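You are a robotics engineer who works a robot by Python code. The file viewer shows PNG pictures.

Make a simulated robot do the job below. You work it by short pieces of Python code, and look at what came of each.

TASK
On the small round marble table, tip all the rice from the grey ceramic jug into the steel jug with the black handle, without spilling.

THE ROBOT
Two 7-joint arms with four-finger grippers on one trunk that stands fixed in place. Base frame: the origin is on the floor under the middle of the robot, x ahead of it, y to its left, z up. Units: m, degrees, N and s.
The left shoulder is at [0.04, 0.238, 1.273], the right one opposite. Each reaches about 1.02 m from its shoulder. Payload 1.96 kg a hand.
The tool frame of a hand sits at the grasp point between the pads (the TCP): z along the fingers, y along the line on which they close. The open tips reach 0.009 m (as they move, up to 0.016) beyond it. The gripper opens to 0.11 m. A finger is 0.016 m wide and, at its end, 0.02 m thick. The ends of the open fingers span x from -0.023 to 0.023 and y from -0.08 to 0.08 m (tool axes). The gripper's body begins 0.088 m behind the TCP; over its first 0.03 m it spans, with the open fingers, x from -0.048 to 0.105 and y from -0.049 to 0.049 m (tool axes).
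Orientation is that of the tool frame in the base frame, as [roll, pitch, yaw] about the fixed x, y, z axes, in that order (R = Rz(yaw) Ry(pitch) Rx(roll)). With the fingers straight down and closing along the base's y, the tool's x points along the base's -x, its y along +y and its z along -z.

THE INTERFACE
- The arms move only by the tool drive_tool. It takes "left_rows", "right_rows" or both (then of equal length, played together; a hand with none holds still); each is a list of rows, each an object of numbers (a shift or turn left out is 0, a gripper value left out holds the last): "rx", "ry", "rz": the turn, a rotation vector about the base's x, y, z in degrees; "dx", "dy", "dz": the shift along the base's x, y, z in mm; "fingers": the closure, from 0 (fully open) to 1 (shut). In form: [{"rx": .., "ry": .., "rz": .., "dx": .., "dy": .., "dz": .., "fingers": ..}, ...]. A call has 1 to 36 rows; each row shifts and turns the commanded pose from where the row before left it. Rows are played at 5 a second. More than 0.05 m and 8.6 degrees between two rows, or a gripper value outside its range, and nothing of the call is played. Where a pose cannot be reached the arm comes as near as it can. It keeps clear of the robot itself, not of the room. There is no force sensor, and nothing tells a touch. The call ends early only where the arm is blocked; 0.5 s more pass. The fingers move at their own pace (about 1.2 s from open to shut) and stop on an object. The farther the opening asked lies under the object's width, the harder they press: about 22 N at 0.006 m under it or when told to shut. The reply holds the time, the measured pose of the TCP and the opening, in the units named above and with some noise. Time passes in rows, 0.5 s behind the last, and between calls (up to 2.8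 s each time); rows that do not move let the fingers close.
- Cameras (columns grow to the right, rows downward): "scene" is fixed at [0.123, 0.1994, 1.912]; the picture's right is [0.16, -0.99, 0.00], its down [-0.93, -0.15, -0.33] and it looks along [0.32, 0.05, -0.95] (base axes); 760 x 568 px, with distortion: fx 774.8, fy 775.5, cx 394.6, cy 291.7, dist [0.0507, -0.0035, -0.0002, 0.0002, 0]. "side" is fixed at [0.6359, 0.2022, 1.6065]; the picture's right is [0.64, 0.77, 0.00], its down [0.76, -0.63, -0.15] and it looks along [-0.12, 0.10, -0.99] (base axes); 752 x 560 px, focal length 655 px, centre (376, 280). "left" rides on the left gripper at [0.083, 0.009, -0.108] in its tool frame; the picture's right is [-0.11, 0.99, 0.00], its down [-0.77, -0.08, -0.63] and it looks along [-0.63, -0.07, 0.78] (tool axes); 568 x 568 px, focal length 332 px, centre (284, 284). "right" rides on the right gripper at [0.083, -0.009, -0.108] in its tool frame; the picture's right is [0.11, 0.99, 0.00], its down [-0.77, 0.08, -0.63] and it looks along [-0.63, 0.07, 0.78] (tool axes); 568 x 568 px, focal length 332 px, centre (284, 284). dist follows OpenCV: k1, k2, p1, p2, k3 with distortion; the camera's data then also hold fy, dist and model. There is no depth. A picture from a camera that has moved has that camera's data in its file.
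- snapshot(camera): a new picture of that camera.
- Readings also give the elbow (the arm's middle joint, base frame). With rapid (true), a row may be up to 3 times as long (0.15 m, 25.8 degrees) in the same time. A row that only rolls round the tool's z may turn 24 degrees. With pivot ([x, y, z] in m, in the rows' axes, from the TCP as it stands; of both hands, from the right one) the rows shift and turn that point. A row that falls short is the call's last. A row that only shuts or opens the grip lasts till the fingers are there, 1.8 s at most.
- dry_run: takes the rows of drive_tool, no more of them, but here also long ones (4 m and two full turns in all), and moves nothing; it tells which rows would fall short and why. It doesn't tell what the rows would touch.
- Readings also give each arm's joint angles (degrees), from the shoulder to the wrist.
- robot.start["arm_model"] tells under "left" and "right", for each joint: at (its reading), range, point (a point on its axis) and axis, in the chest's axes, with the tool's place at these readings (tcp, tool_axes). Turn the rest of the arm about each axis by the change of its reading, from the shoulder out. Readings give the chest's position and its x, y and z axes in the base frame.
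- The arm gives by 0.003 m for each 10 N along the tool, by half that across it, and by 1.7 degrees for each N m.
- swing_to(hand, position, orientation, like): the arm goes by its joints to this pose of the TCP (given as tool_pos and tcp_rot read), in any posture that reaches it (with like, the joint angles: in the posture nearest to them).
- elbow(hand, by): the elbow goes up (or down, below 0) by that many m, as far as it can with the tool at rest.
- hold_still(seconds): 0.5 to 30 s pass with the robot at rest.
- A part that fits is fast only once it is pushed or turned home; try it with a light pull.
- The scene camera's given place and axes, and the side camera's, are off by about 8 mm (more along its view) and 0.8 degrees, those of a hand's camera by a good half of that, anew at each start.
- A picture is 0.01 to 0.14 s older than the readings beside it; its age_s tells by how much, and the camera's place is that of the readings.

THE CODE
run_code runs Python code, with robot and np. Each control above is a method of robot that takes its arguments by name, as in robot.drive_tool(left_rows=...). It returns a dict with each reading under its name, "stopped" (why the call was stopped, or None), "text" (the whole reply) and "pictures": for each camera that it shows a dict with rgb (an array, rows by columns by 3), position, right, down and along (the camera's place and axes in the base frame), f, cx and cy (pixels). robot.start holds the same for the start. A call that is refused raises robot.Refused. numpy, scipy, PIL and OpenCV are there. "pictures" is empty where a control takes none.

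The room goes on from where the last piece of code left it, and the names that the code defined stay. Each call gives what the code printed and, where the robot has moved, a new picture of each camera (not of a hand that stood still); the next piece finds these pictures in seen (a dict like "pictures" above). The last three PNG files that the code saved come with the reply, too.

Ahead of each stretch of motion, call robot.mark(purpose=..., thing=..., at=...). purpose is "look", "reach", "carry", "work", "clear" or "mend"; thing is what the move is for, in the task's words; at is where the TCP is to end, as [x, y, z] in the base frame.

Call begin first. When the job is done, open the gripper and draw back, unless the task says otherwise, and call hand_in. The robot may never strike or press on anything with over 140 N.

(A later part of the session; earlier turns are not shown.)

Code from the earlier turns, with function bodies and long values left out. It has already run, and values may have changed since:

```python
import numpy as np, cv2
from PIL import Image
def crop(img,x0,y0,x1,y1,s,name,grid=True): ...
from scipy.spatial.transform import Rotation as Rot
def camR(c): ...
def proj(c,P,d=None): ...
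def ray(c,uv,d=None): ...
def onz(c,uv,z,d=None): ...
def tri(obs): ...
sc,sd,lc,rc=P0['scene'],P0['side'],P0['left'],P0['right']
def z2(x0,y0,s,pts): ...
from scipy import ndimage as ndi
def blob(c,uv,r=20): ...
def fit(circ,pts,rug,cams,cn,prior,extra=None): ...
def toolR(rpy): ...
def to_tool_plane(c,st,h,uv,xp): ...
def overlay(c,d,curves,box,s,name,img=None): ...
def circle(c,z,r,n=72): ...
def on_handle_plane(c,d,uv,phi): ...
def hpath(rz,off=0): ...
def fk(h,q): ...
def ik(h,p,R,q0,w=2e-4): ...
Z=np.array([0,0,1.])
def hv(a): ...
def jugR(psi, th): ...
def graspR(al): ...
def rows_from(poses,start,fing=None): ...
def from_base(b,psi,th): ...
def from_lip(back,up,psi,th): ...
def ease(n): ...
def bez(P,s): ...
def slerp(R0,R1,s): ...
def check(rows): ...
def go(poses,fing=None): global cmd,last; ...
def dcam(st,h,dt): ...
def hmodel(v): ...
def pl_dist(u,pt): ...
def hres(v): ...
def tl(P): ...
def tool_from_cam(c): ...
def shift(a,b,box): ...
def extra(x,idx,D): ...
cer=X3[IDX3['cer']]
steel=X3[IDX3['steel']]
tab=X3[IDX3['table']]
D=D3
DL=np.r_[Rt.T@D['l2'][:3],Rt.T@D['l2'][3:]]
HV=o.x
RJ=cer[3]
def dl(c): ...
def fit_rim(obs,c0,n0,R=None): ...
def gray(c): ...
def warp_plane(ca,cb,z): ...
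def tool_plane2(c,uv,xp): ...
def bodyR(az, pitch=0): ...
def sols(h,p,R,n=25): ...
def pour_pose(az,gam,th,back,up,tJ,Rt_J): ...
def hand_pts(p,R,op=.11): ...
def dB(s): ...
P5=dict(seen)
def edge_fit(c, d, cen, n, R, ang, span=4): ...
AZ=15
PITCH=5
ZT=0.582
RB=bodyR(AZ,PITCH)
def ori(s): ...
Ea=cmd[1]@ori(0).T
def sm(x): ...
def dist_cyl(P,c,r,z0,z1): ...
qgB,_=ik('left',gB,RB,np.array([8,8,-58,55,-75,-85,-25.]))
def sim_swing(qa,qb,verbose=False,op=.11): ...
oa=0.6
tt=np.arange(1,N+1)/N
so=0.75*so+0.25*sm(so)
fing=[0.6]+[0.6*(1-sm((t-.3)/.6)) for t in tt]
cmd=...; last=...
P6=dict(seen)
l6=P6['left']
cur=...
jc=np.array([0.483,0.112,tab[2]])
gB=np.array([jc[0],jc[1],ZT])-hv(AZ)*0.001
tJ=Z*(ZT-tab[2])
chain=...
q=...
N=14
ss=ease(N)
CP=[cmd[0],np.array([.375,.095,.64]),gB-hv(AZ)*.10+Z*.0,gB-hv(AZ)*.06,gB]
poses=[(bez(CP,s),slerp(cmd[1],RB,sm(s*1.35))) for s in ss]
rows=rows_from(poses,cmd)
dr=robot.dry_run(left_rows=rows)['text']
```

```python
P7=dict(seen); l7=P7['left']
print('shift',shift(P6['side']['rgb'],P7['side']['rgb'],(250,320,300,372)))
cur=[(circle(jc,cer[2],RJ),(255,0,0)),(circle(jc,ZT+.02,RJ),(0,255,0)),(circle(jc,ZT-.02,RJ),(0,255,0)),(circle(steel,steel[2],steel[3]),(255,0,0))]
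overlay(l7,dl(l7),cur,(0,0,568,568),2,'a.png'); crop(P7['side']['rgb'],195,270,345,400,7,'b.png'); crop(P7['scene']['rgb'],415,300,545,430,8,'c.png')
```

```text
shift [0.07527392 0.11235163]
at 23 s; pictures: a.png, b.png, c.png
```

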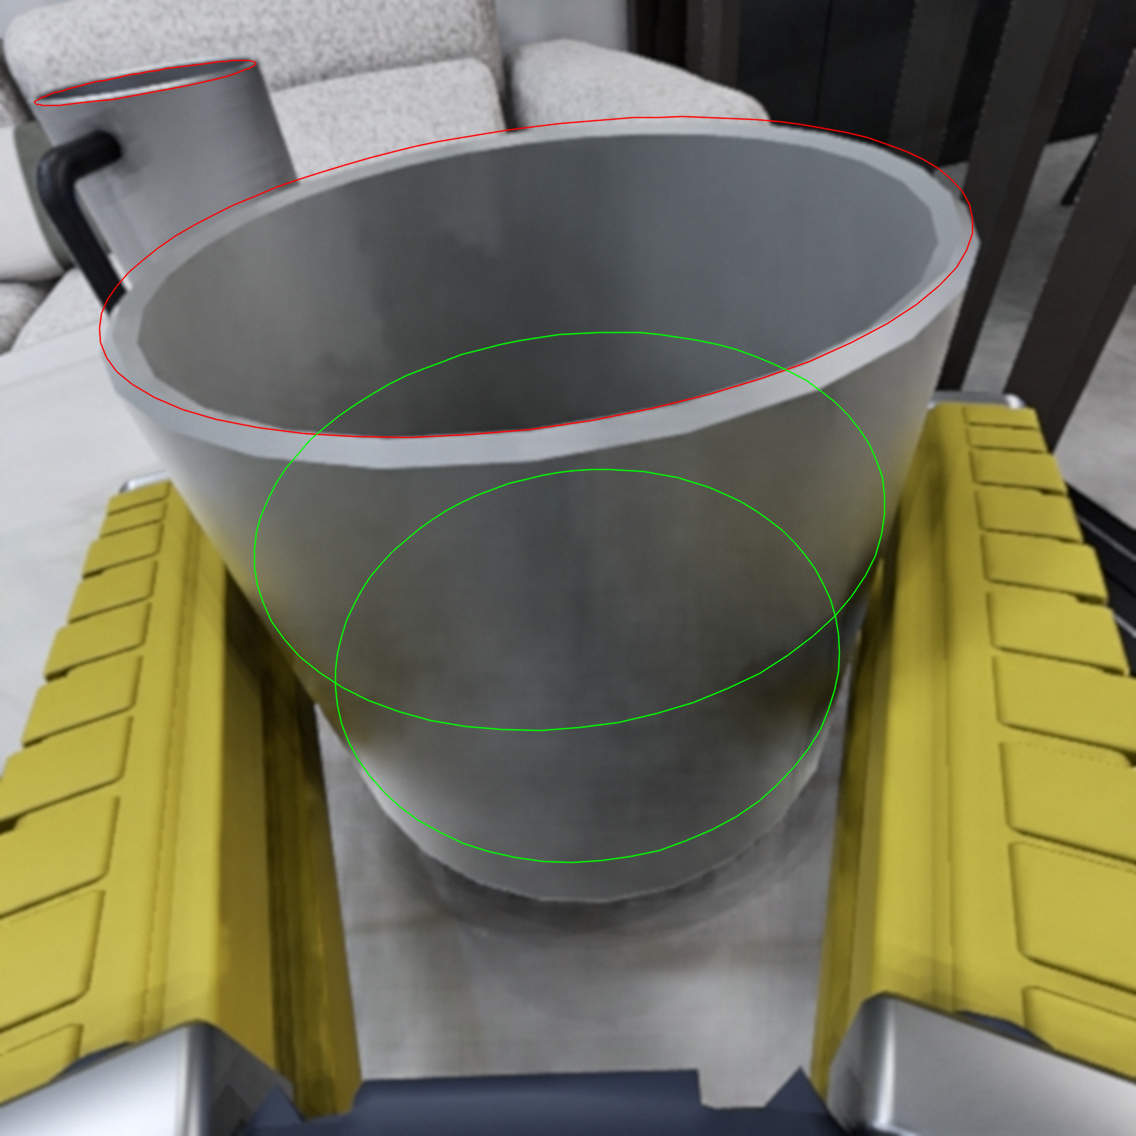

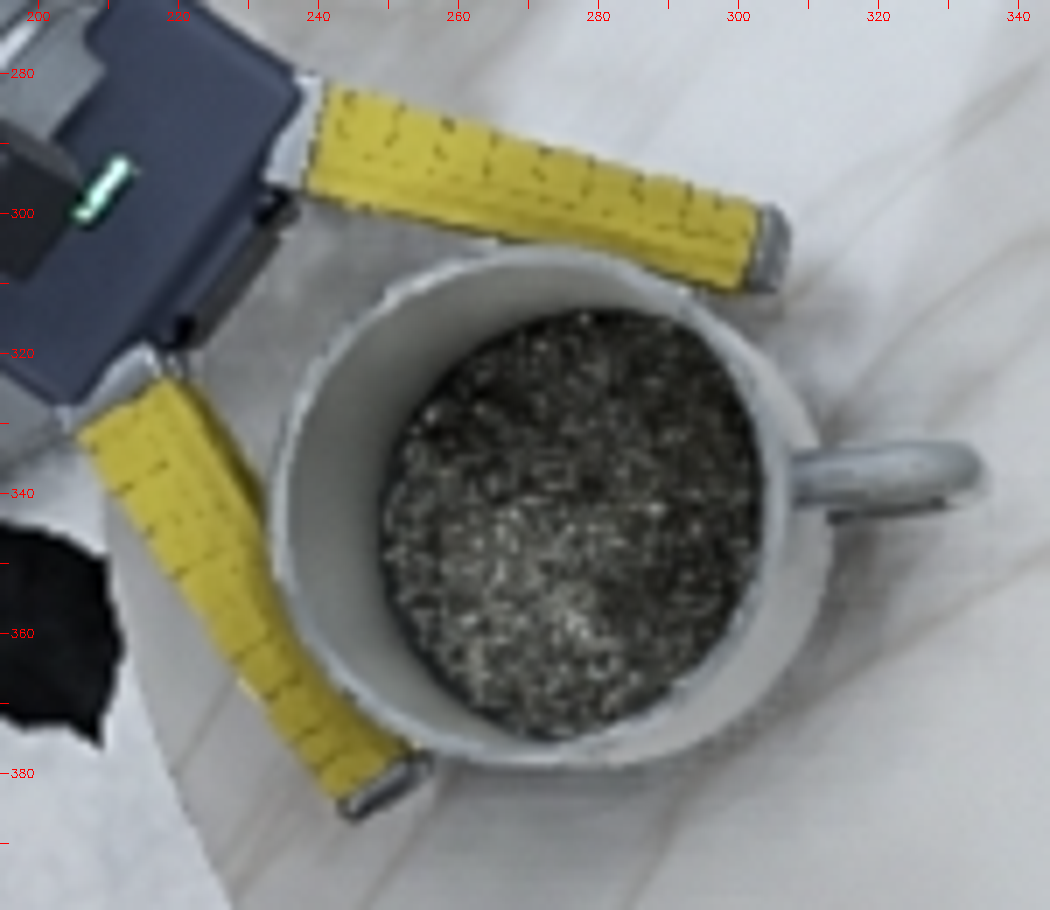

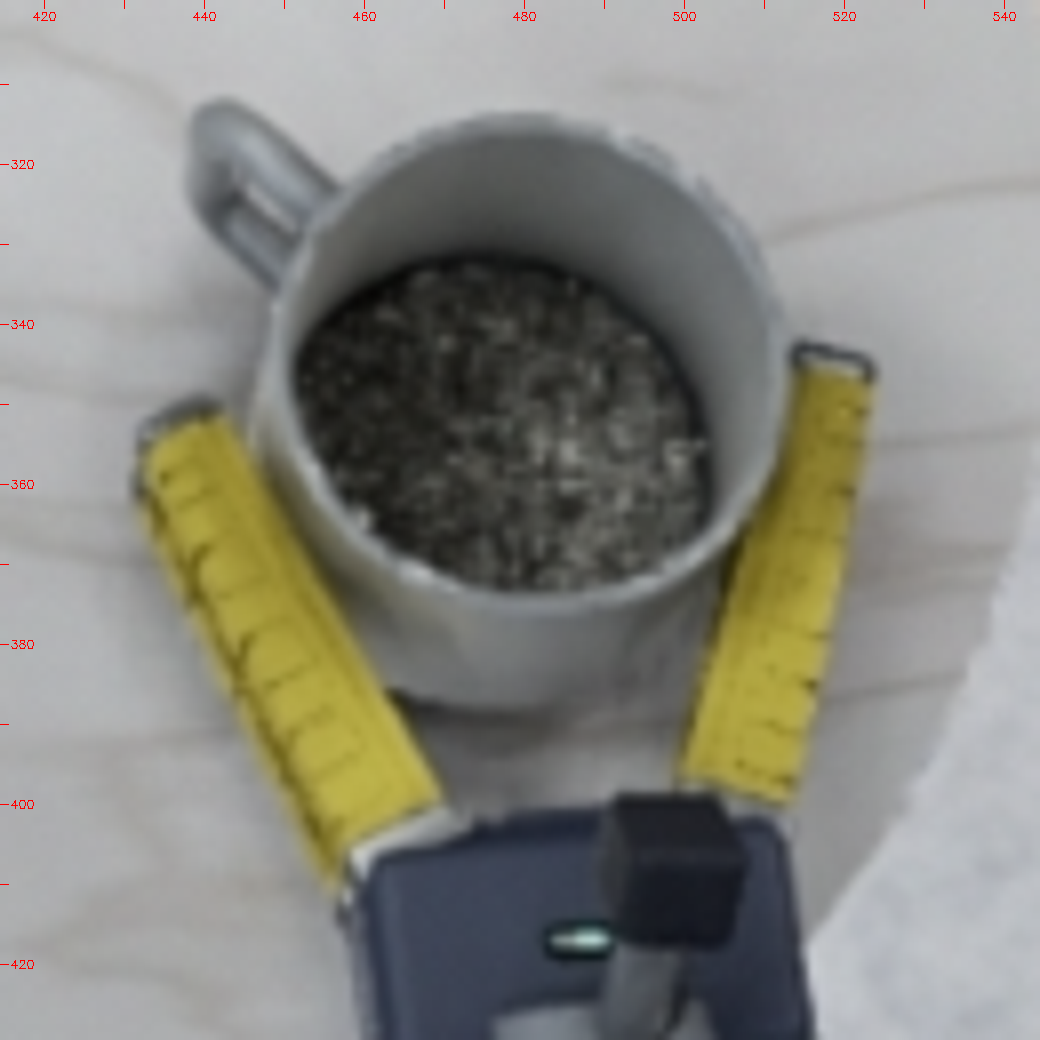

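```python
c0=cmd; c1=(c0[0]+hv(AZ)*0.002,c0[1])
robot.mark(purpose='reach',thing='grey ceramic jug',at=[float(v) for v in c1[0]])
r=go([c1,c1,c1],[0.0,1.0,1.0])
```

```text
t 24.5 stopped None pos [0.4841, 0.1112, 0.5817] err mm [ 0.1 -1.1 -0.3] rot err [0.01 0.11 0.1 ] open 0.1073 q [5.5, 5.1, -57.0, 54.3, -68.2, -80.5, -29.5]
at 25 s; pictures: scene, side
```

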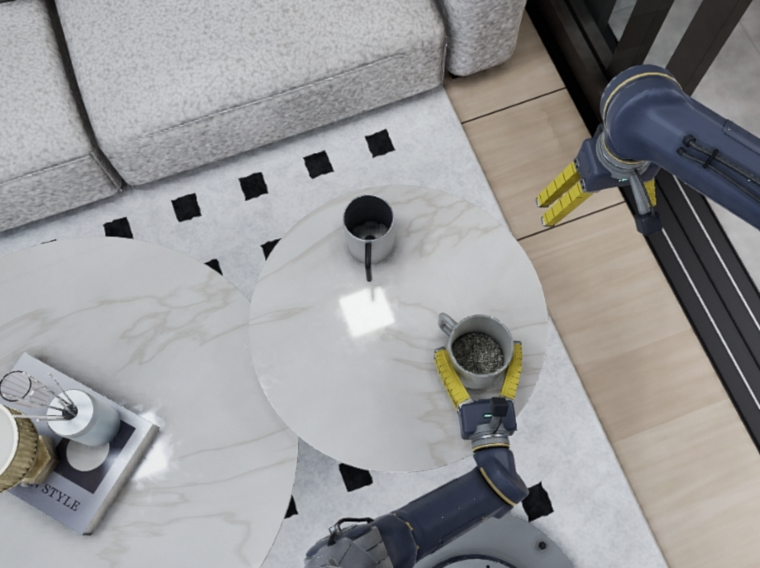

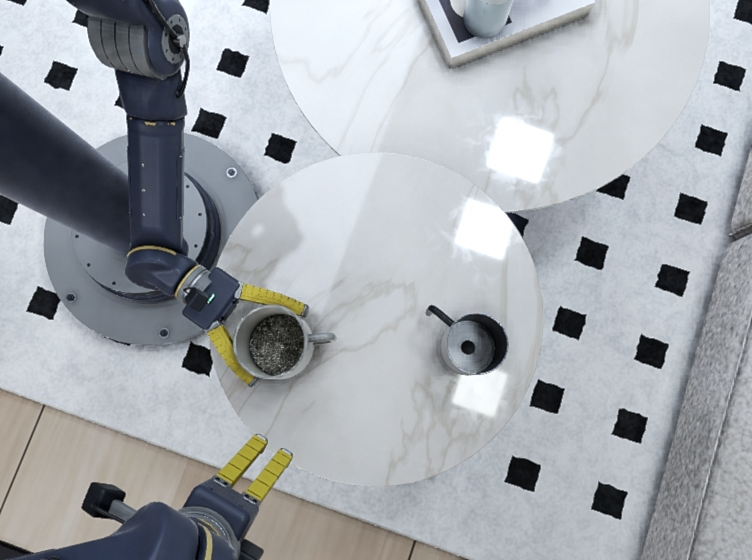

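```python
P8=dict(seen); l8=robot.snapshot(camera='left')['pictures']['left']; cG=cmd
robot.mark(purpose='carry',thing='grey ceramic jug',at=[0.709,0.243,0.706])
r=go([(cG[0]+Z*0.03*s,cG[1]) for s in ease(6)])
l9=robot.snapshot(camera='left')['pictures']['left']
print('rim shift px',shift(l8['rgb'],l9['rgb'],(120,190,400,250)))
Image.fromarray(np.hstack([l8['rgb'],l9['rgb']])).save('a.png')
```

```text
t 26.1 stopped None pos [0.4832, 0.1122, 0.6126] err mm [-0.8 -0.1  0.6] rot err [-0.04  0.09  0.  ] open 0.1073 q [4.4, 8.2, -57.7, 64.1, -64.2, -81.0, -36.4]
rim shift px [-0.16749929  0.02234177]
at 26 s; pictures: scene, left, side, a.png
```

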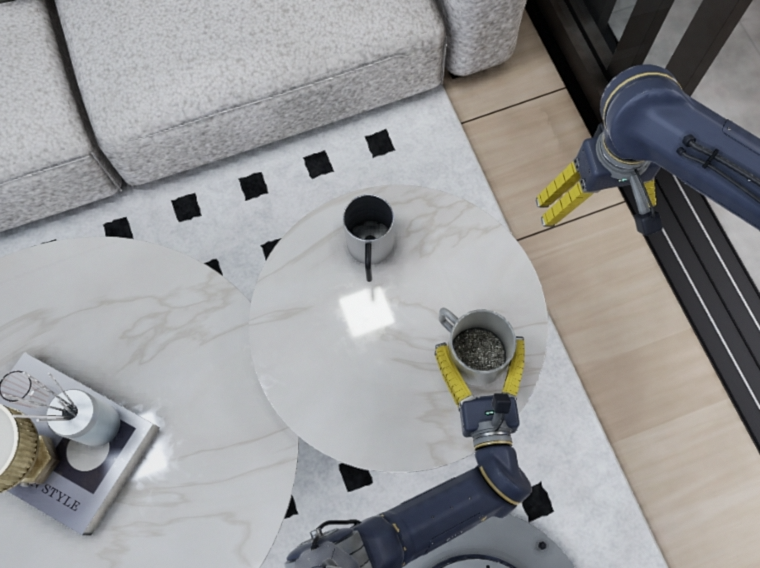

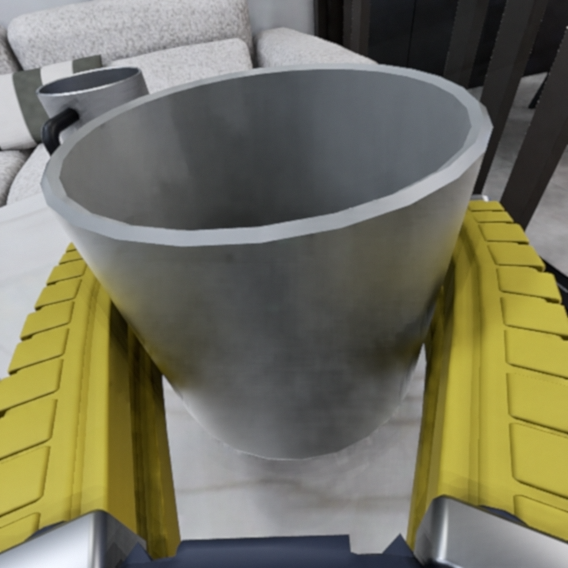

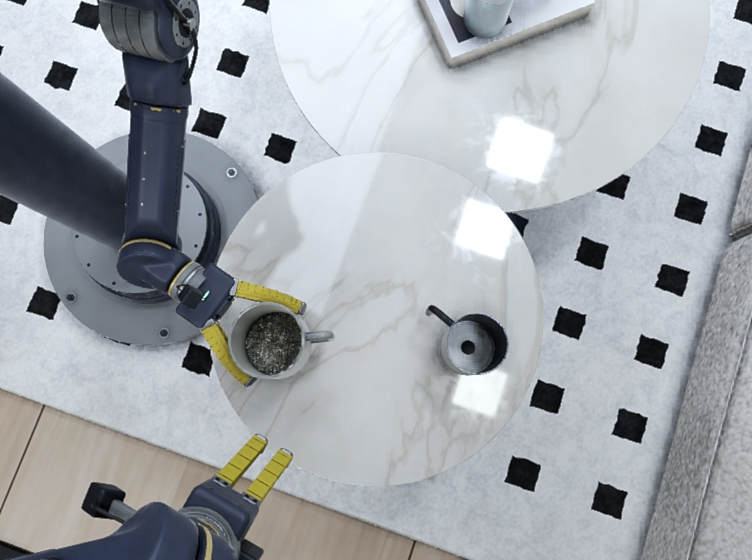

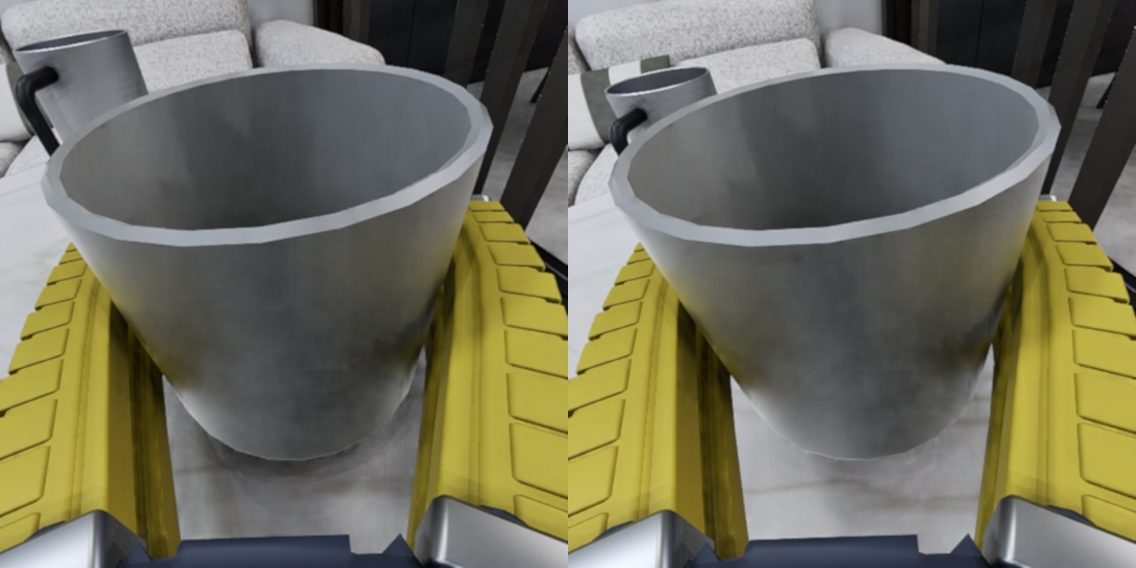

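```python
def auto_rim(c,cen,n,angs,span=7):
    return edge_fit(c,dl(c),cen,n,RJ,angs,span)
rimpx=np.array([(42,183),(52,213),(75,232),(110,243),(160,246),(215,246),(270,240),(335,228),(395,209),(440,186),(472,162),(492,130),(480,100),(450,78),(400,66),(340,63),(280,66),(220,76),(160,93),(110,113),(68,142),(48,162)],float)
def refine(c,px,span=4):
    g=ndi.gaussian_filter(c['rgb'].astype(float).mean(2),0.8); m=px.mean(0); out=[]
    for i,p_ in enumerate(px):
        t=px[(i+1)%len(px)]-px[i-1]; d=np.array([t[1],-t[0]]);d/=np.linalg.norm(d)
        s=np.linspace(-span,span,8*span+1); P=p_+s[:,None]*d; v=ndi.map_coordinates(g,[P[:,1],P[:,0]],order=1); out.append(P[np.argmax(np.abs(np.gradient(v)))])
    return np.array(out)
rp=refine(l9,rimpx,3)
p9,R9=tool_from_cam(l9)
c,nn,e=fit_rim([(l9,dl(l9),rp)],np.array([.483,.112,.675]),Z,R=0.0542); print(np.round(c,4),np.round(nn,3),e,'in tool',np.round(R9.T@(c-p9),4),np.round(R9.T@nn,3))
im=overlay(l9,dl(l9),[(circle(c,c[2],.0542),(255,0,0)),(circle(steel,steel[2],steel[3]),(255,0,0))],(20,40,520,270),2,'a.png')
for p_ in rp: cv2.circle(im,(int((p_[0]-20+.5)*2),int((p_[1]-40+.5)*2)),2,(0,255,0),-1)
Image.fromarray(im).save('a.png')
cur=[(circle(c,c[2],.0542),(255,0,0))]
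overlay(seen['side'],D['side'],cur,(210,285,345,395),7,'b.png');
```

```text
[0.4811 0.1124 0.674 ] [-0.012  0.01   1.   ] 2.437226025898606 in tool [ 0.0611  0.     -0.0105] [ 0.995 -0.013 -0.099]
at 26 s; pictures: a.png, b.png
```

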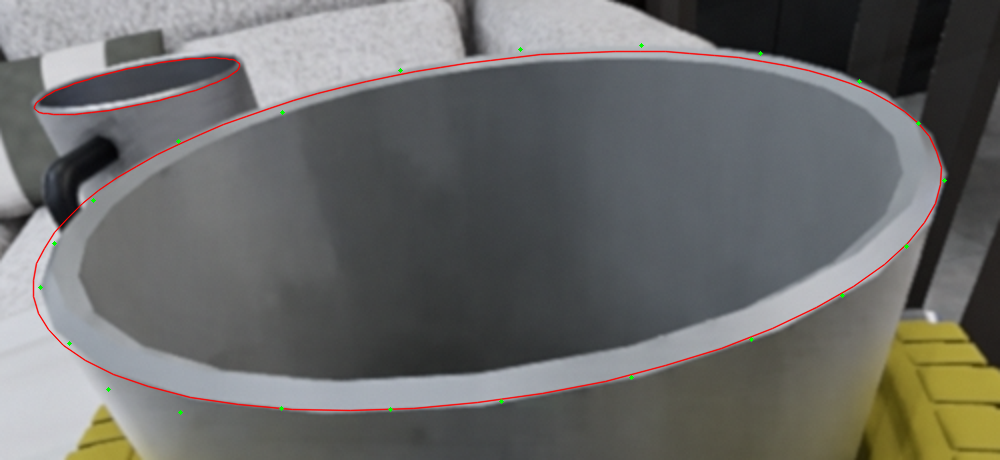

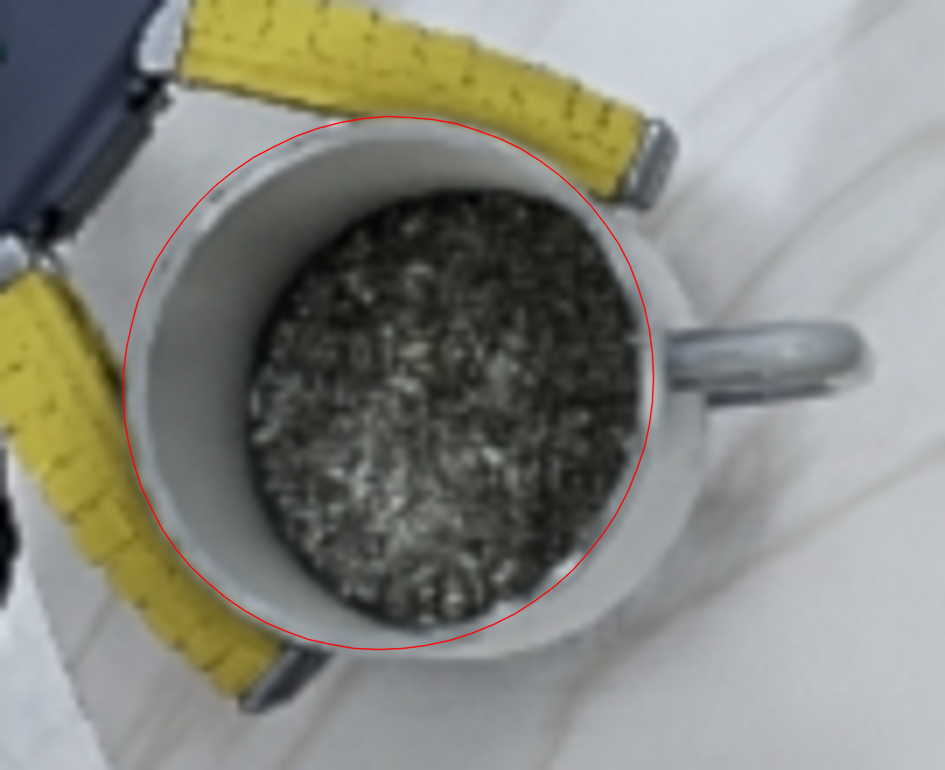

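```python
rimT=np.array([0.0617,0,-0.0098]); axT=RB.T@Z   # in the tool frame
fwdT=RB.T@hv(AZ); lefT=RB.T@hv(AZ+90)
lipT=rimT+lefT*0.052
def pour(th,back,up,lat=0.0,az=AZ):
    R=Rot.from_rotvec(-hv(az)*np.radians(th)).as_matrix()@bodyR(az,PITCH)
    L=np.array([steel[0],steel[1],steel[2]+up])-hv(az+90)*back+hv(az)*lat
    return L-R@lipT,R
a=np.linspace(0,2*np.pi,90,endpoint=False)
wallT=np.concatenate([rimT-axT*h+0.0545*(np.cos(a)[:,None]*fwdT+np.sin(a)[:,None]*lefT) for h in np.linspace(0,.118,30)])
hd=np.cos(np.radians(41))*fwdT+np.sin(np.radians(41))*lefT; hn=np.cross(axT,hd)
hm=hmodel(HV); hr=np.hypot(hm[:,0]-cer[0],hm[:,1]-cer[1]); hz=cer[2]-hm[:,2]
handT=rimT+hr[:,None]*hd-hz[:,None]*axT
fingT=np.array([[x,sy*np.interp(z,[-.09,-.055,-.025,0,.014],yy),z] for x in np.linspace(-.023,.023,6) for sy in(-1,1) for z in np.linspace(-.09,.014,22) for yy in ([.05,.063,.074,.079,.079],[.025,.038,.05,.056,.057])])
bodyT=np.array([[x,y,z] for x in np.linspace(-.048,.048,7) for y in np.linspace(-.049,.049,5) for z in(-.088,-.11,-.14)]+[[x,y,z] for x in(.07,.105) for y in(-.012,.03) for z in(-.088,-.125)])
sh=np.array([[steel[0],steel[1],0]+hv(190.5)*r+Z*z for r,z in [(.045,.627),(.06,.627),(.075,.624),(.082,.61),(.084,.58),(.086,.553)]])
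def clear(p,R):
    out=[]
    for T,rad in ((wallT,0),(handT,.006),(fingT,0),(bodyT,0)):
        P=p+T@R.T; dr=np.abs(np.hypot(P[:,0]-steel[0],P[:,1]-steel[1])-0.045); dz=np.maximum(P[:,2]-steel[2],0)
        d=np.hypot(dr,dz).min(); d=min(d,np.linalg.norm(P[:,None]-sh[None],axis=2).min()-.006)
        out.append(d-rad)
    out.append((p+np.r_[wallT,handT,fingT,bodyT]@R.T)[:,2].min()-tab[2])
    return np.round(np.array(out)*1000).astype(int)
TH=[0,20,40,55,65,75,85,95,105,115,125,140]
BK=[.13,.095,.055,.033,.025,.020,.017,.016,.015,.014,.013,.011]
UP=[.055,.052,.045,.038,.033,.027,.021,.015,.011,.009,.008,.008]
from scipy.interpolate import PchipInterpolator as PI
bk,up=PI(TH,BK),PI(TH,UP)
for th in TH:
    p,R=pour(th,bk(th),up(th)); print(th,np.round(p,3),'wall,handle,finger,body,table',clear(p,R))
print(robot.dry_run(left_rows=rows_from([pour(th,bk(th),up(th)) for th in TH[1:]],cmd))['text'])
```

```text
0 [0.733 0.17  0.635] wall,handle,finger,body,table [ 83  90  58 112  54]
20 [0.728 0.186 0.653] wall,handle,finger,body,table [62 72 39 93 57]
40 [0.721 0.215 0.673] wall,handle,finger,body,table [34 48 15 69 70]
55 [0.715 0.236 0.687] wall,handle,finger,body,table [22 37  5 57 83]
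65 [0.713 0.246 0.696] wall,handle,finger,body,table [19 33  4 52 89]
75 [0.71  0.255 0.703] wall,handle,finger,body,table [17 30  6 48 95]
85 [0.707 0.265 0.709] wall,handle,finger,body,table [ 16  28   8  44 104]
95 [0.705 0.275 0.714] wall,handle,finger,body,table [ 15  26  12  41 109]
105 [0.702 0.286 0.719] wall,handle,finger,body,table [ 16  25  14  37 112]
115 [0.698 0.299 0.724] wall,handle,finger,body,table [ 19  25  15  35 118]
125 [0.695 0.313 0.728] wall,handle,finger,body,table [ 19  26  17  34 123]
140 [0.689 0.335 0.731] wall,handle,finger,body,table [ 18  28  24  32 110]
every row is in reach
at 26 s; pictures: scene, side
```

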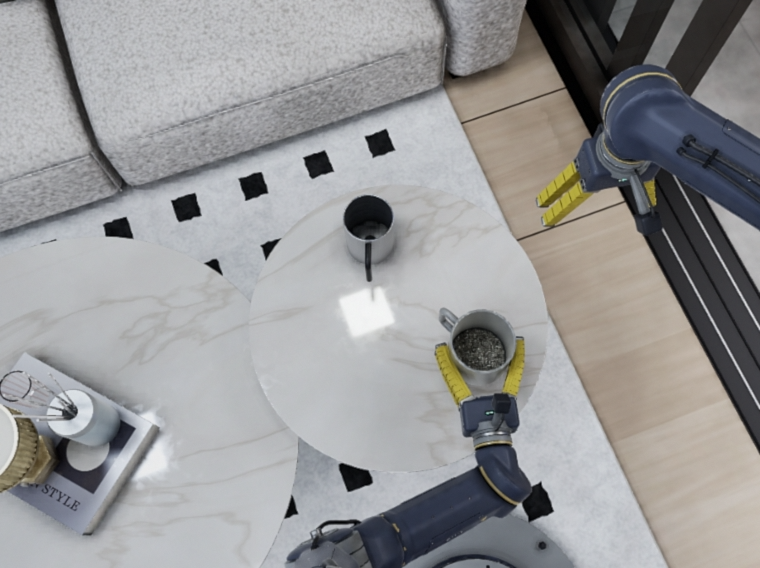

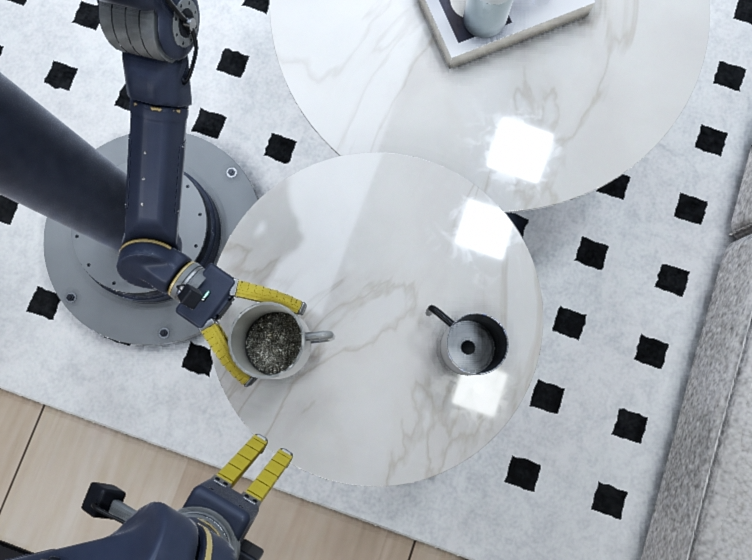

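```python
TH=[0,20,40,55,65,75,85,95,105,115,125,140]
BK=[.13,.095,.058,.038,.028,.021,.018,.016,.015,.014,.013,.011]
UP=[.06,.058,.054,.048,.042,.034,.025,.016,.010,.006,.004,.004]
bk,up=PI(TH,BK),PI(TH,UP)
for th in TH[3:]: print(th,clear(*pour(th,bk(th),up(th))))
pe,Re=pour(55,bk(55),up(55))
N=22; ss=ease(N)
CP=[cmd[0],cmd[0]+np.array([.03,.005,.05]),np.array([.68,.15,.685]),pe]
poses=[(bez(CP,s),slerp(cmd[1],Re,sm((s-.1)/.9)*.5+.5*max(0,(s-.1)/.9)**1.5)) for s in ss]
print(np.min([clear(*x) for x in poses],0))
rows=rows_from(poses,cmd); print(check(rows)); dr=robot.dry_run(left_rows=rows)['text']; print(dr)
if 'every row' in dr:
    robot.mark(purpose='carry',thing='grey ceramic jug',at=[float(v) for v in pe])
    r=go(poses); TH_NOW=55
    lA=robot.snapshot(camera='left')['pictures']['left']; print('rim shift px',shift(l8['rgb'],lA['rgb'],(120,190,400,250)))
```

```text
55 [33 45 11 66 93]
65 [28 40  8 59 98]
75 [ 24  35   7  53 102]
85 [ 20  31   9  47 108]
95 [ 16  27  12  41 110]
105 [ 15  24  14  36 111]
115 [ 16  23  14  33 115]
125 [ 16  23  15  31 119]
140 [ 14  24  20  29 106]
[33 45 11 66 32]
(np.float64(22.519166599416874), np.float64(5.3062270966843545))
every row is in reach
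t 30.9 stopped None pos [0.7154, 0.2331, 0.6972] err mm [-1.1  2.2  0.3] rot err [ 0.26 -0.04 -0.16] open 0.1073 q [23.1, 15.0, -49.5, 56.2, -68.0, -54.0, 12.7]
rim shift px [ 1.7932619 -0.1866655]
at 31 s; pictures: scene, left, side
```

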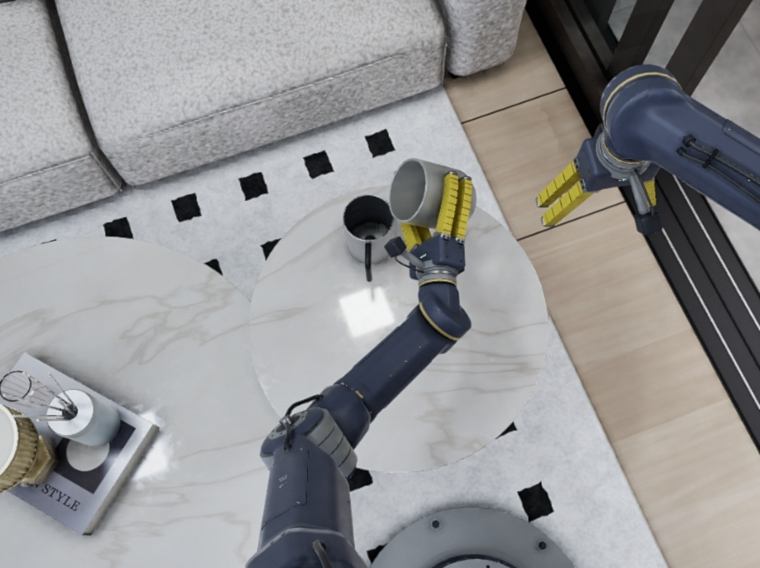

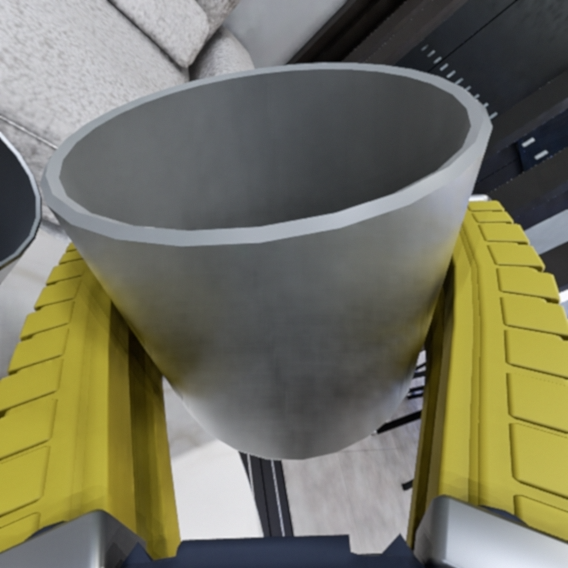

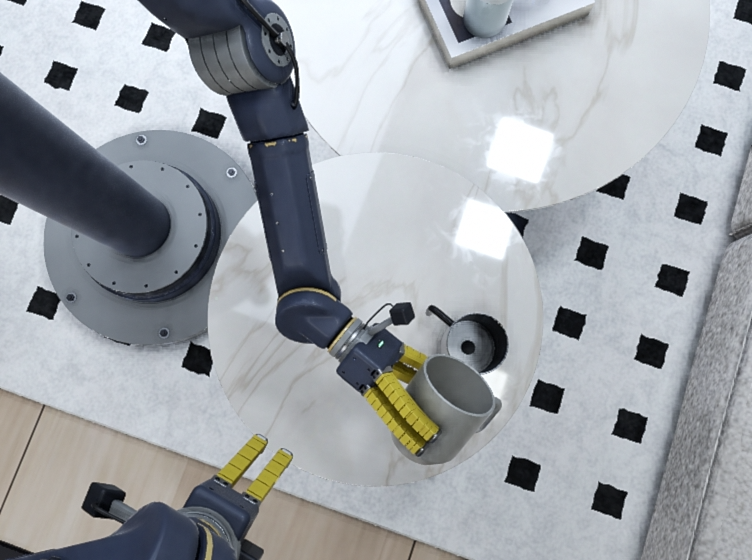

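```python
def show(P,names=('a.png','b.png','c.png'),left=None):
    l=left or P['left']; p,R=tool_from_cam(l)
    a=np.linspace(0,2*np.pi,73); rim=p+(rimT+0.0542*(np.cos(a)[:,None]*fwdT+np.sin(a)[:,None]*lefT))@R.T
    L=p+R@lipT; drop=np.array([L,[L[0],L[1],steel[2]]])
    cur=[(rim,(255,0,0)),(circle(steel,steel[2],steel[3]),(0,255,0)),(drop,(0,255,255)),(np.array([steel[:3]-hv(AZ+90)*.045,steel[:3]+hv(AZ+90)*.045]),(255,255,0))]
    overlay(P['side'],D['side'],cur,(400,290,530,430),7,names[0]);overlay(P['scene'],D['scene'],cur,(325,145,465,285),7,names[1]);overlay(l,dl(l),cur,(0,0,300,330),3,names[2])
    d=L-steel[:3]; print('lip back',round(-d@hv(AZ+90)*1000,1),'lat',round(d@hv(AZ)*1000,1),'up',round(d[2]*1000,1),'tilt',round(np.degrees(np.arccos((R@axT)[2])),1))
show(seen)
```

```text
lip back 37.5 lat 1.5 up 47.3 tilt 54.7
at 31 s; pictures: a.png, b.png, c.png
```

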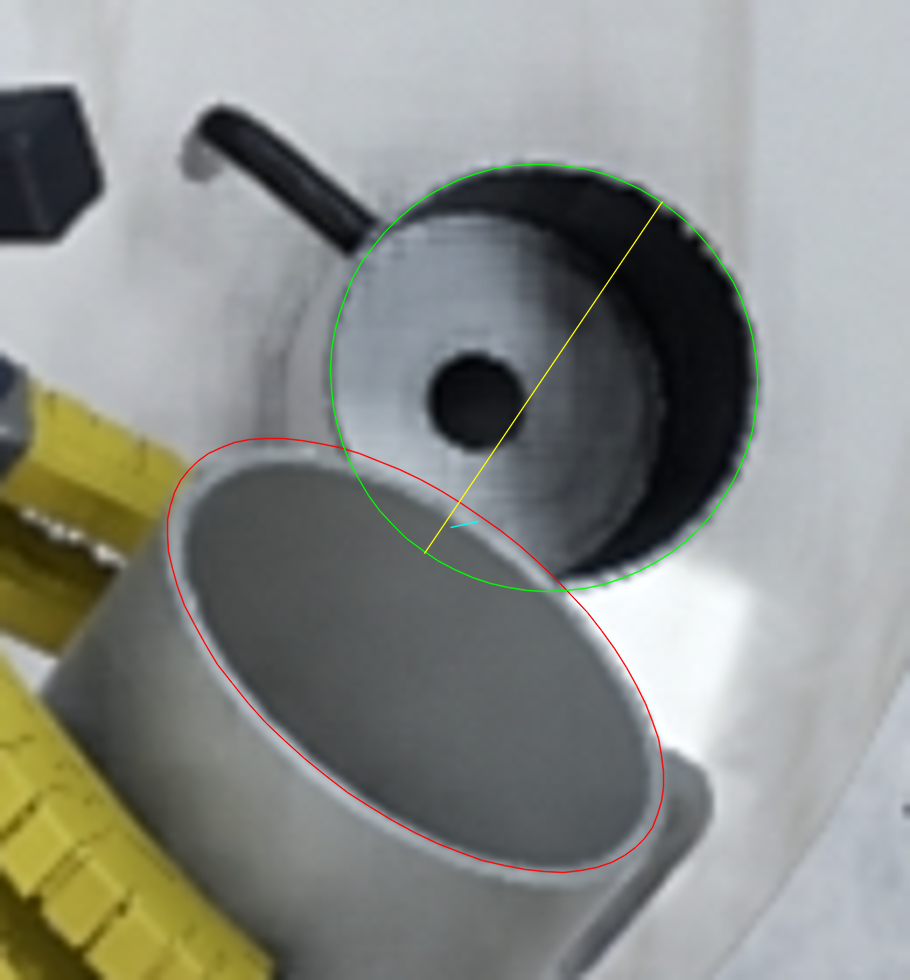

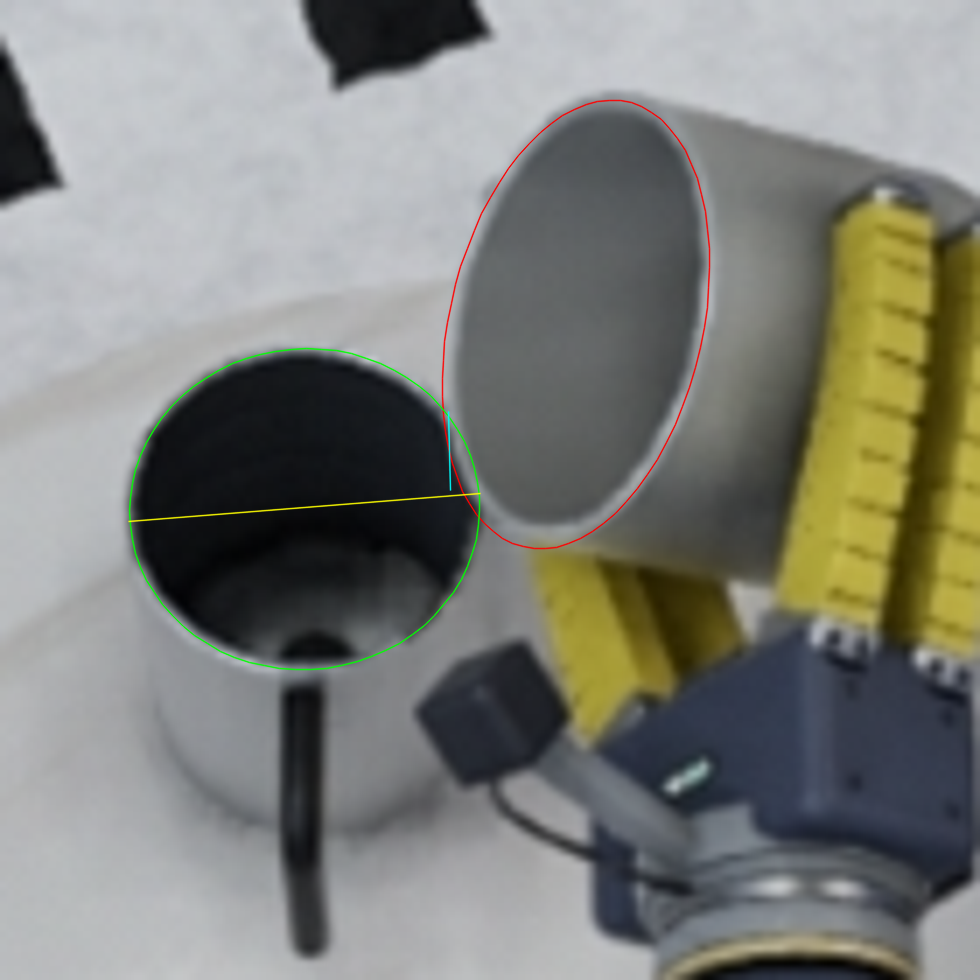

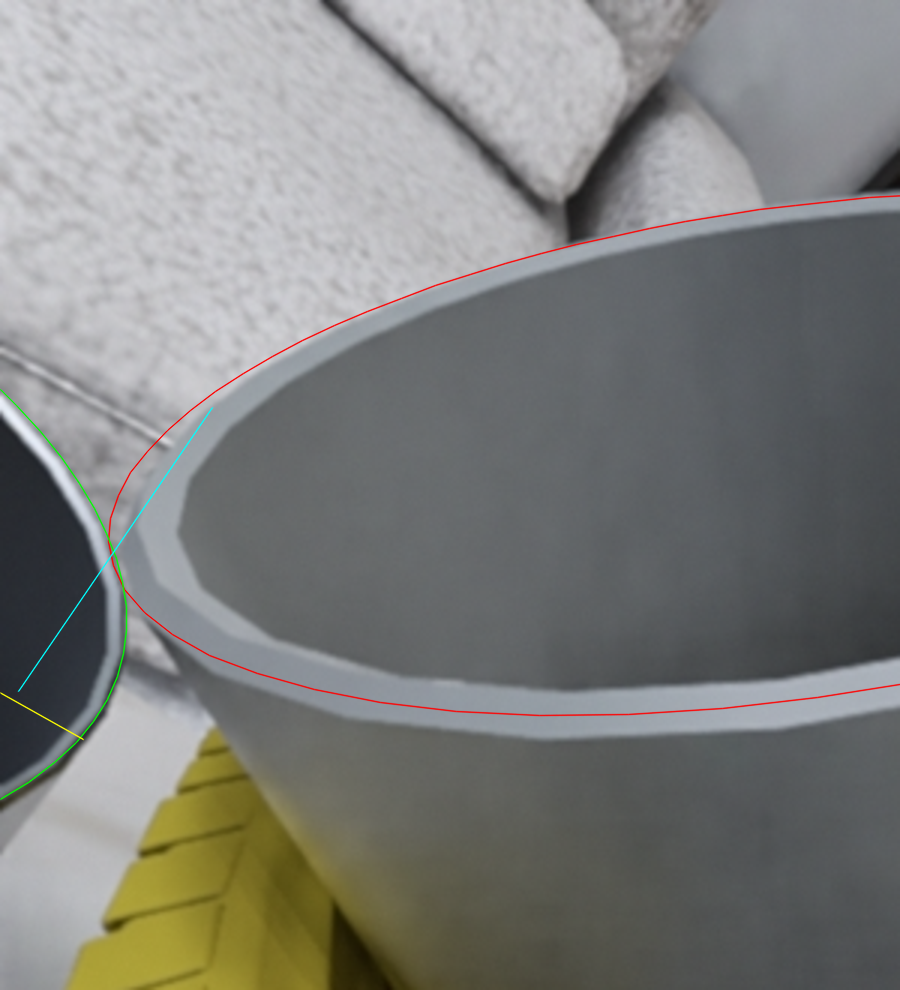

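```python
rimT=np.array([0.0603,0,-0.0102]); lipT=rimT+lefT*0.052
wallT=np.concatenate([rimT-axT*h+0.0545*(np.cos(a)[:,None]*fwdT+np.sin(a)[:,None]*lefT) for h in np.linspace(0,.118,30)]) if len(a)==90 else wallT
UP=[.06,.058,.054,.048,.043,.036,.027,.017,.010,.006,.004,.004]
bk,up=PI(TH,BK),PI(TH,UP)
def tilt_to(th1,n,lin=0.6):
    global TH_NOW
    t=np.arange(1,n+1)/n; s=lin*t+(1-lin)*sm(t); ths=TH_NOW+(th1-TH_NOW)*s
    poses=[pour(x,bk(x),up(x),-0.001) for x in ths]
    print('clear',np.min([clear(*x) for x in poses],0),check(rows_from(poses,cmd)))
    robot.mark(purpose='work',thing='rice from the grey ceramic jug into the steel jug',at=[float(v) for v in poses[-1][0]])
    r=go(poses); TH_NOW=th1
    return r
r=tilt_to(82,14)
```

```text
clear [23 33  6 50 95] (np.float64(3.4682725007289066), np.float64(2.306413994169113))
t 34.4 stopped None pos [0.7073, 0.2645, 0.714] err mm [-0.3  2.3 -0.9] rot err [ 0.01  0.1  -0.24] open 0.1073 q [20.7, 19.0, -47.0, 61.6, -70.8, -52.2, 39.9]
at 35 s; pictures: scene, left, side
```

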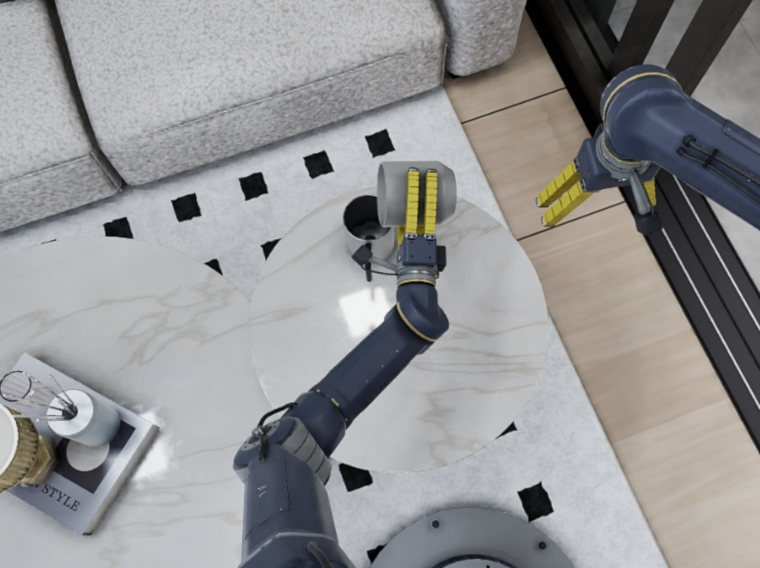

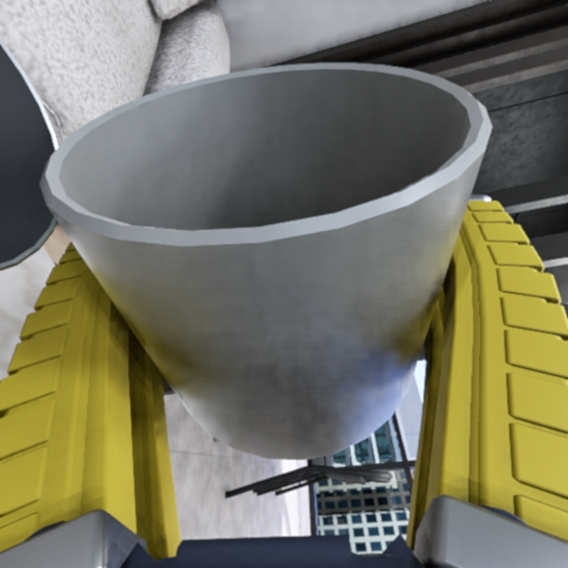

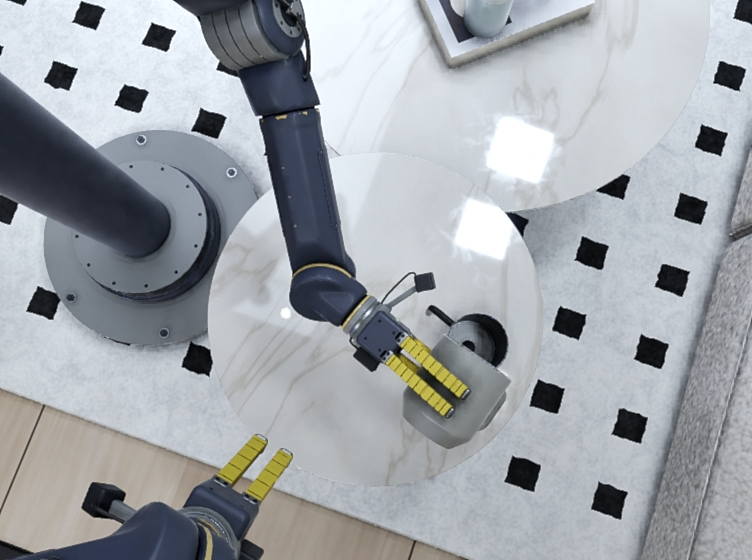

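```python
r=tilt_to(100,22,0.8)
P={k:robot.snapshot(camera=k)['pictures'][k] for k in ('left','side','scene')}
show(P)
```

```text
clear [ 16  25   7  38 109] (np.float64(1.0106358379970293), np.float64(0.8993238166791964))
t 39.4 stopped None pos [0.7024, 0.2815, 0.7164] err mm [-0.1  0.1 -0.5] rot err [ 0.1  -0.2   0.11] open 0.1073 q [19.5, 19.9, -45.0, 61.4, -75.0, -52.0, 61.2]
lip back 12.9 lat 0.1 up 12.3 tilt 99.9
at 40 s; pictures: scene, left, side, a.png, b.png, c.png
```

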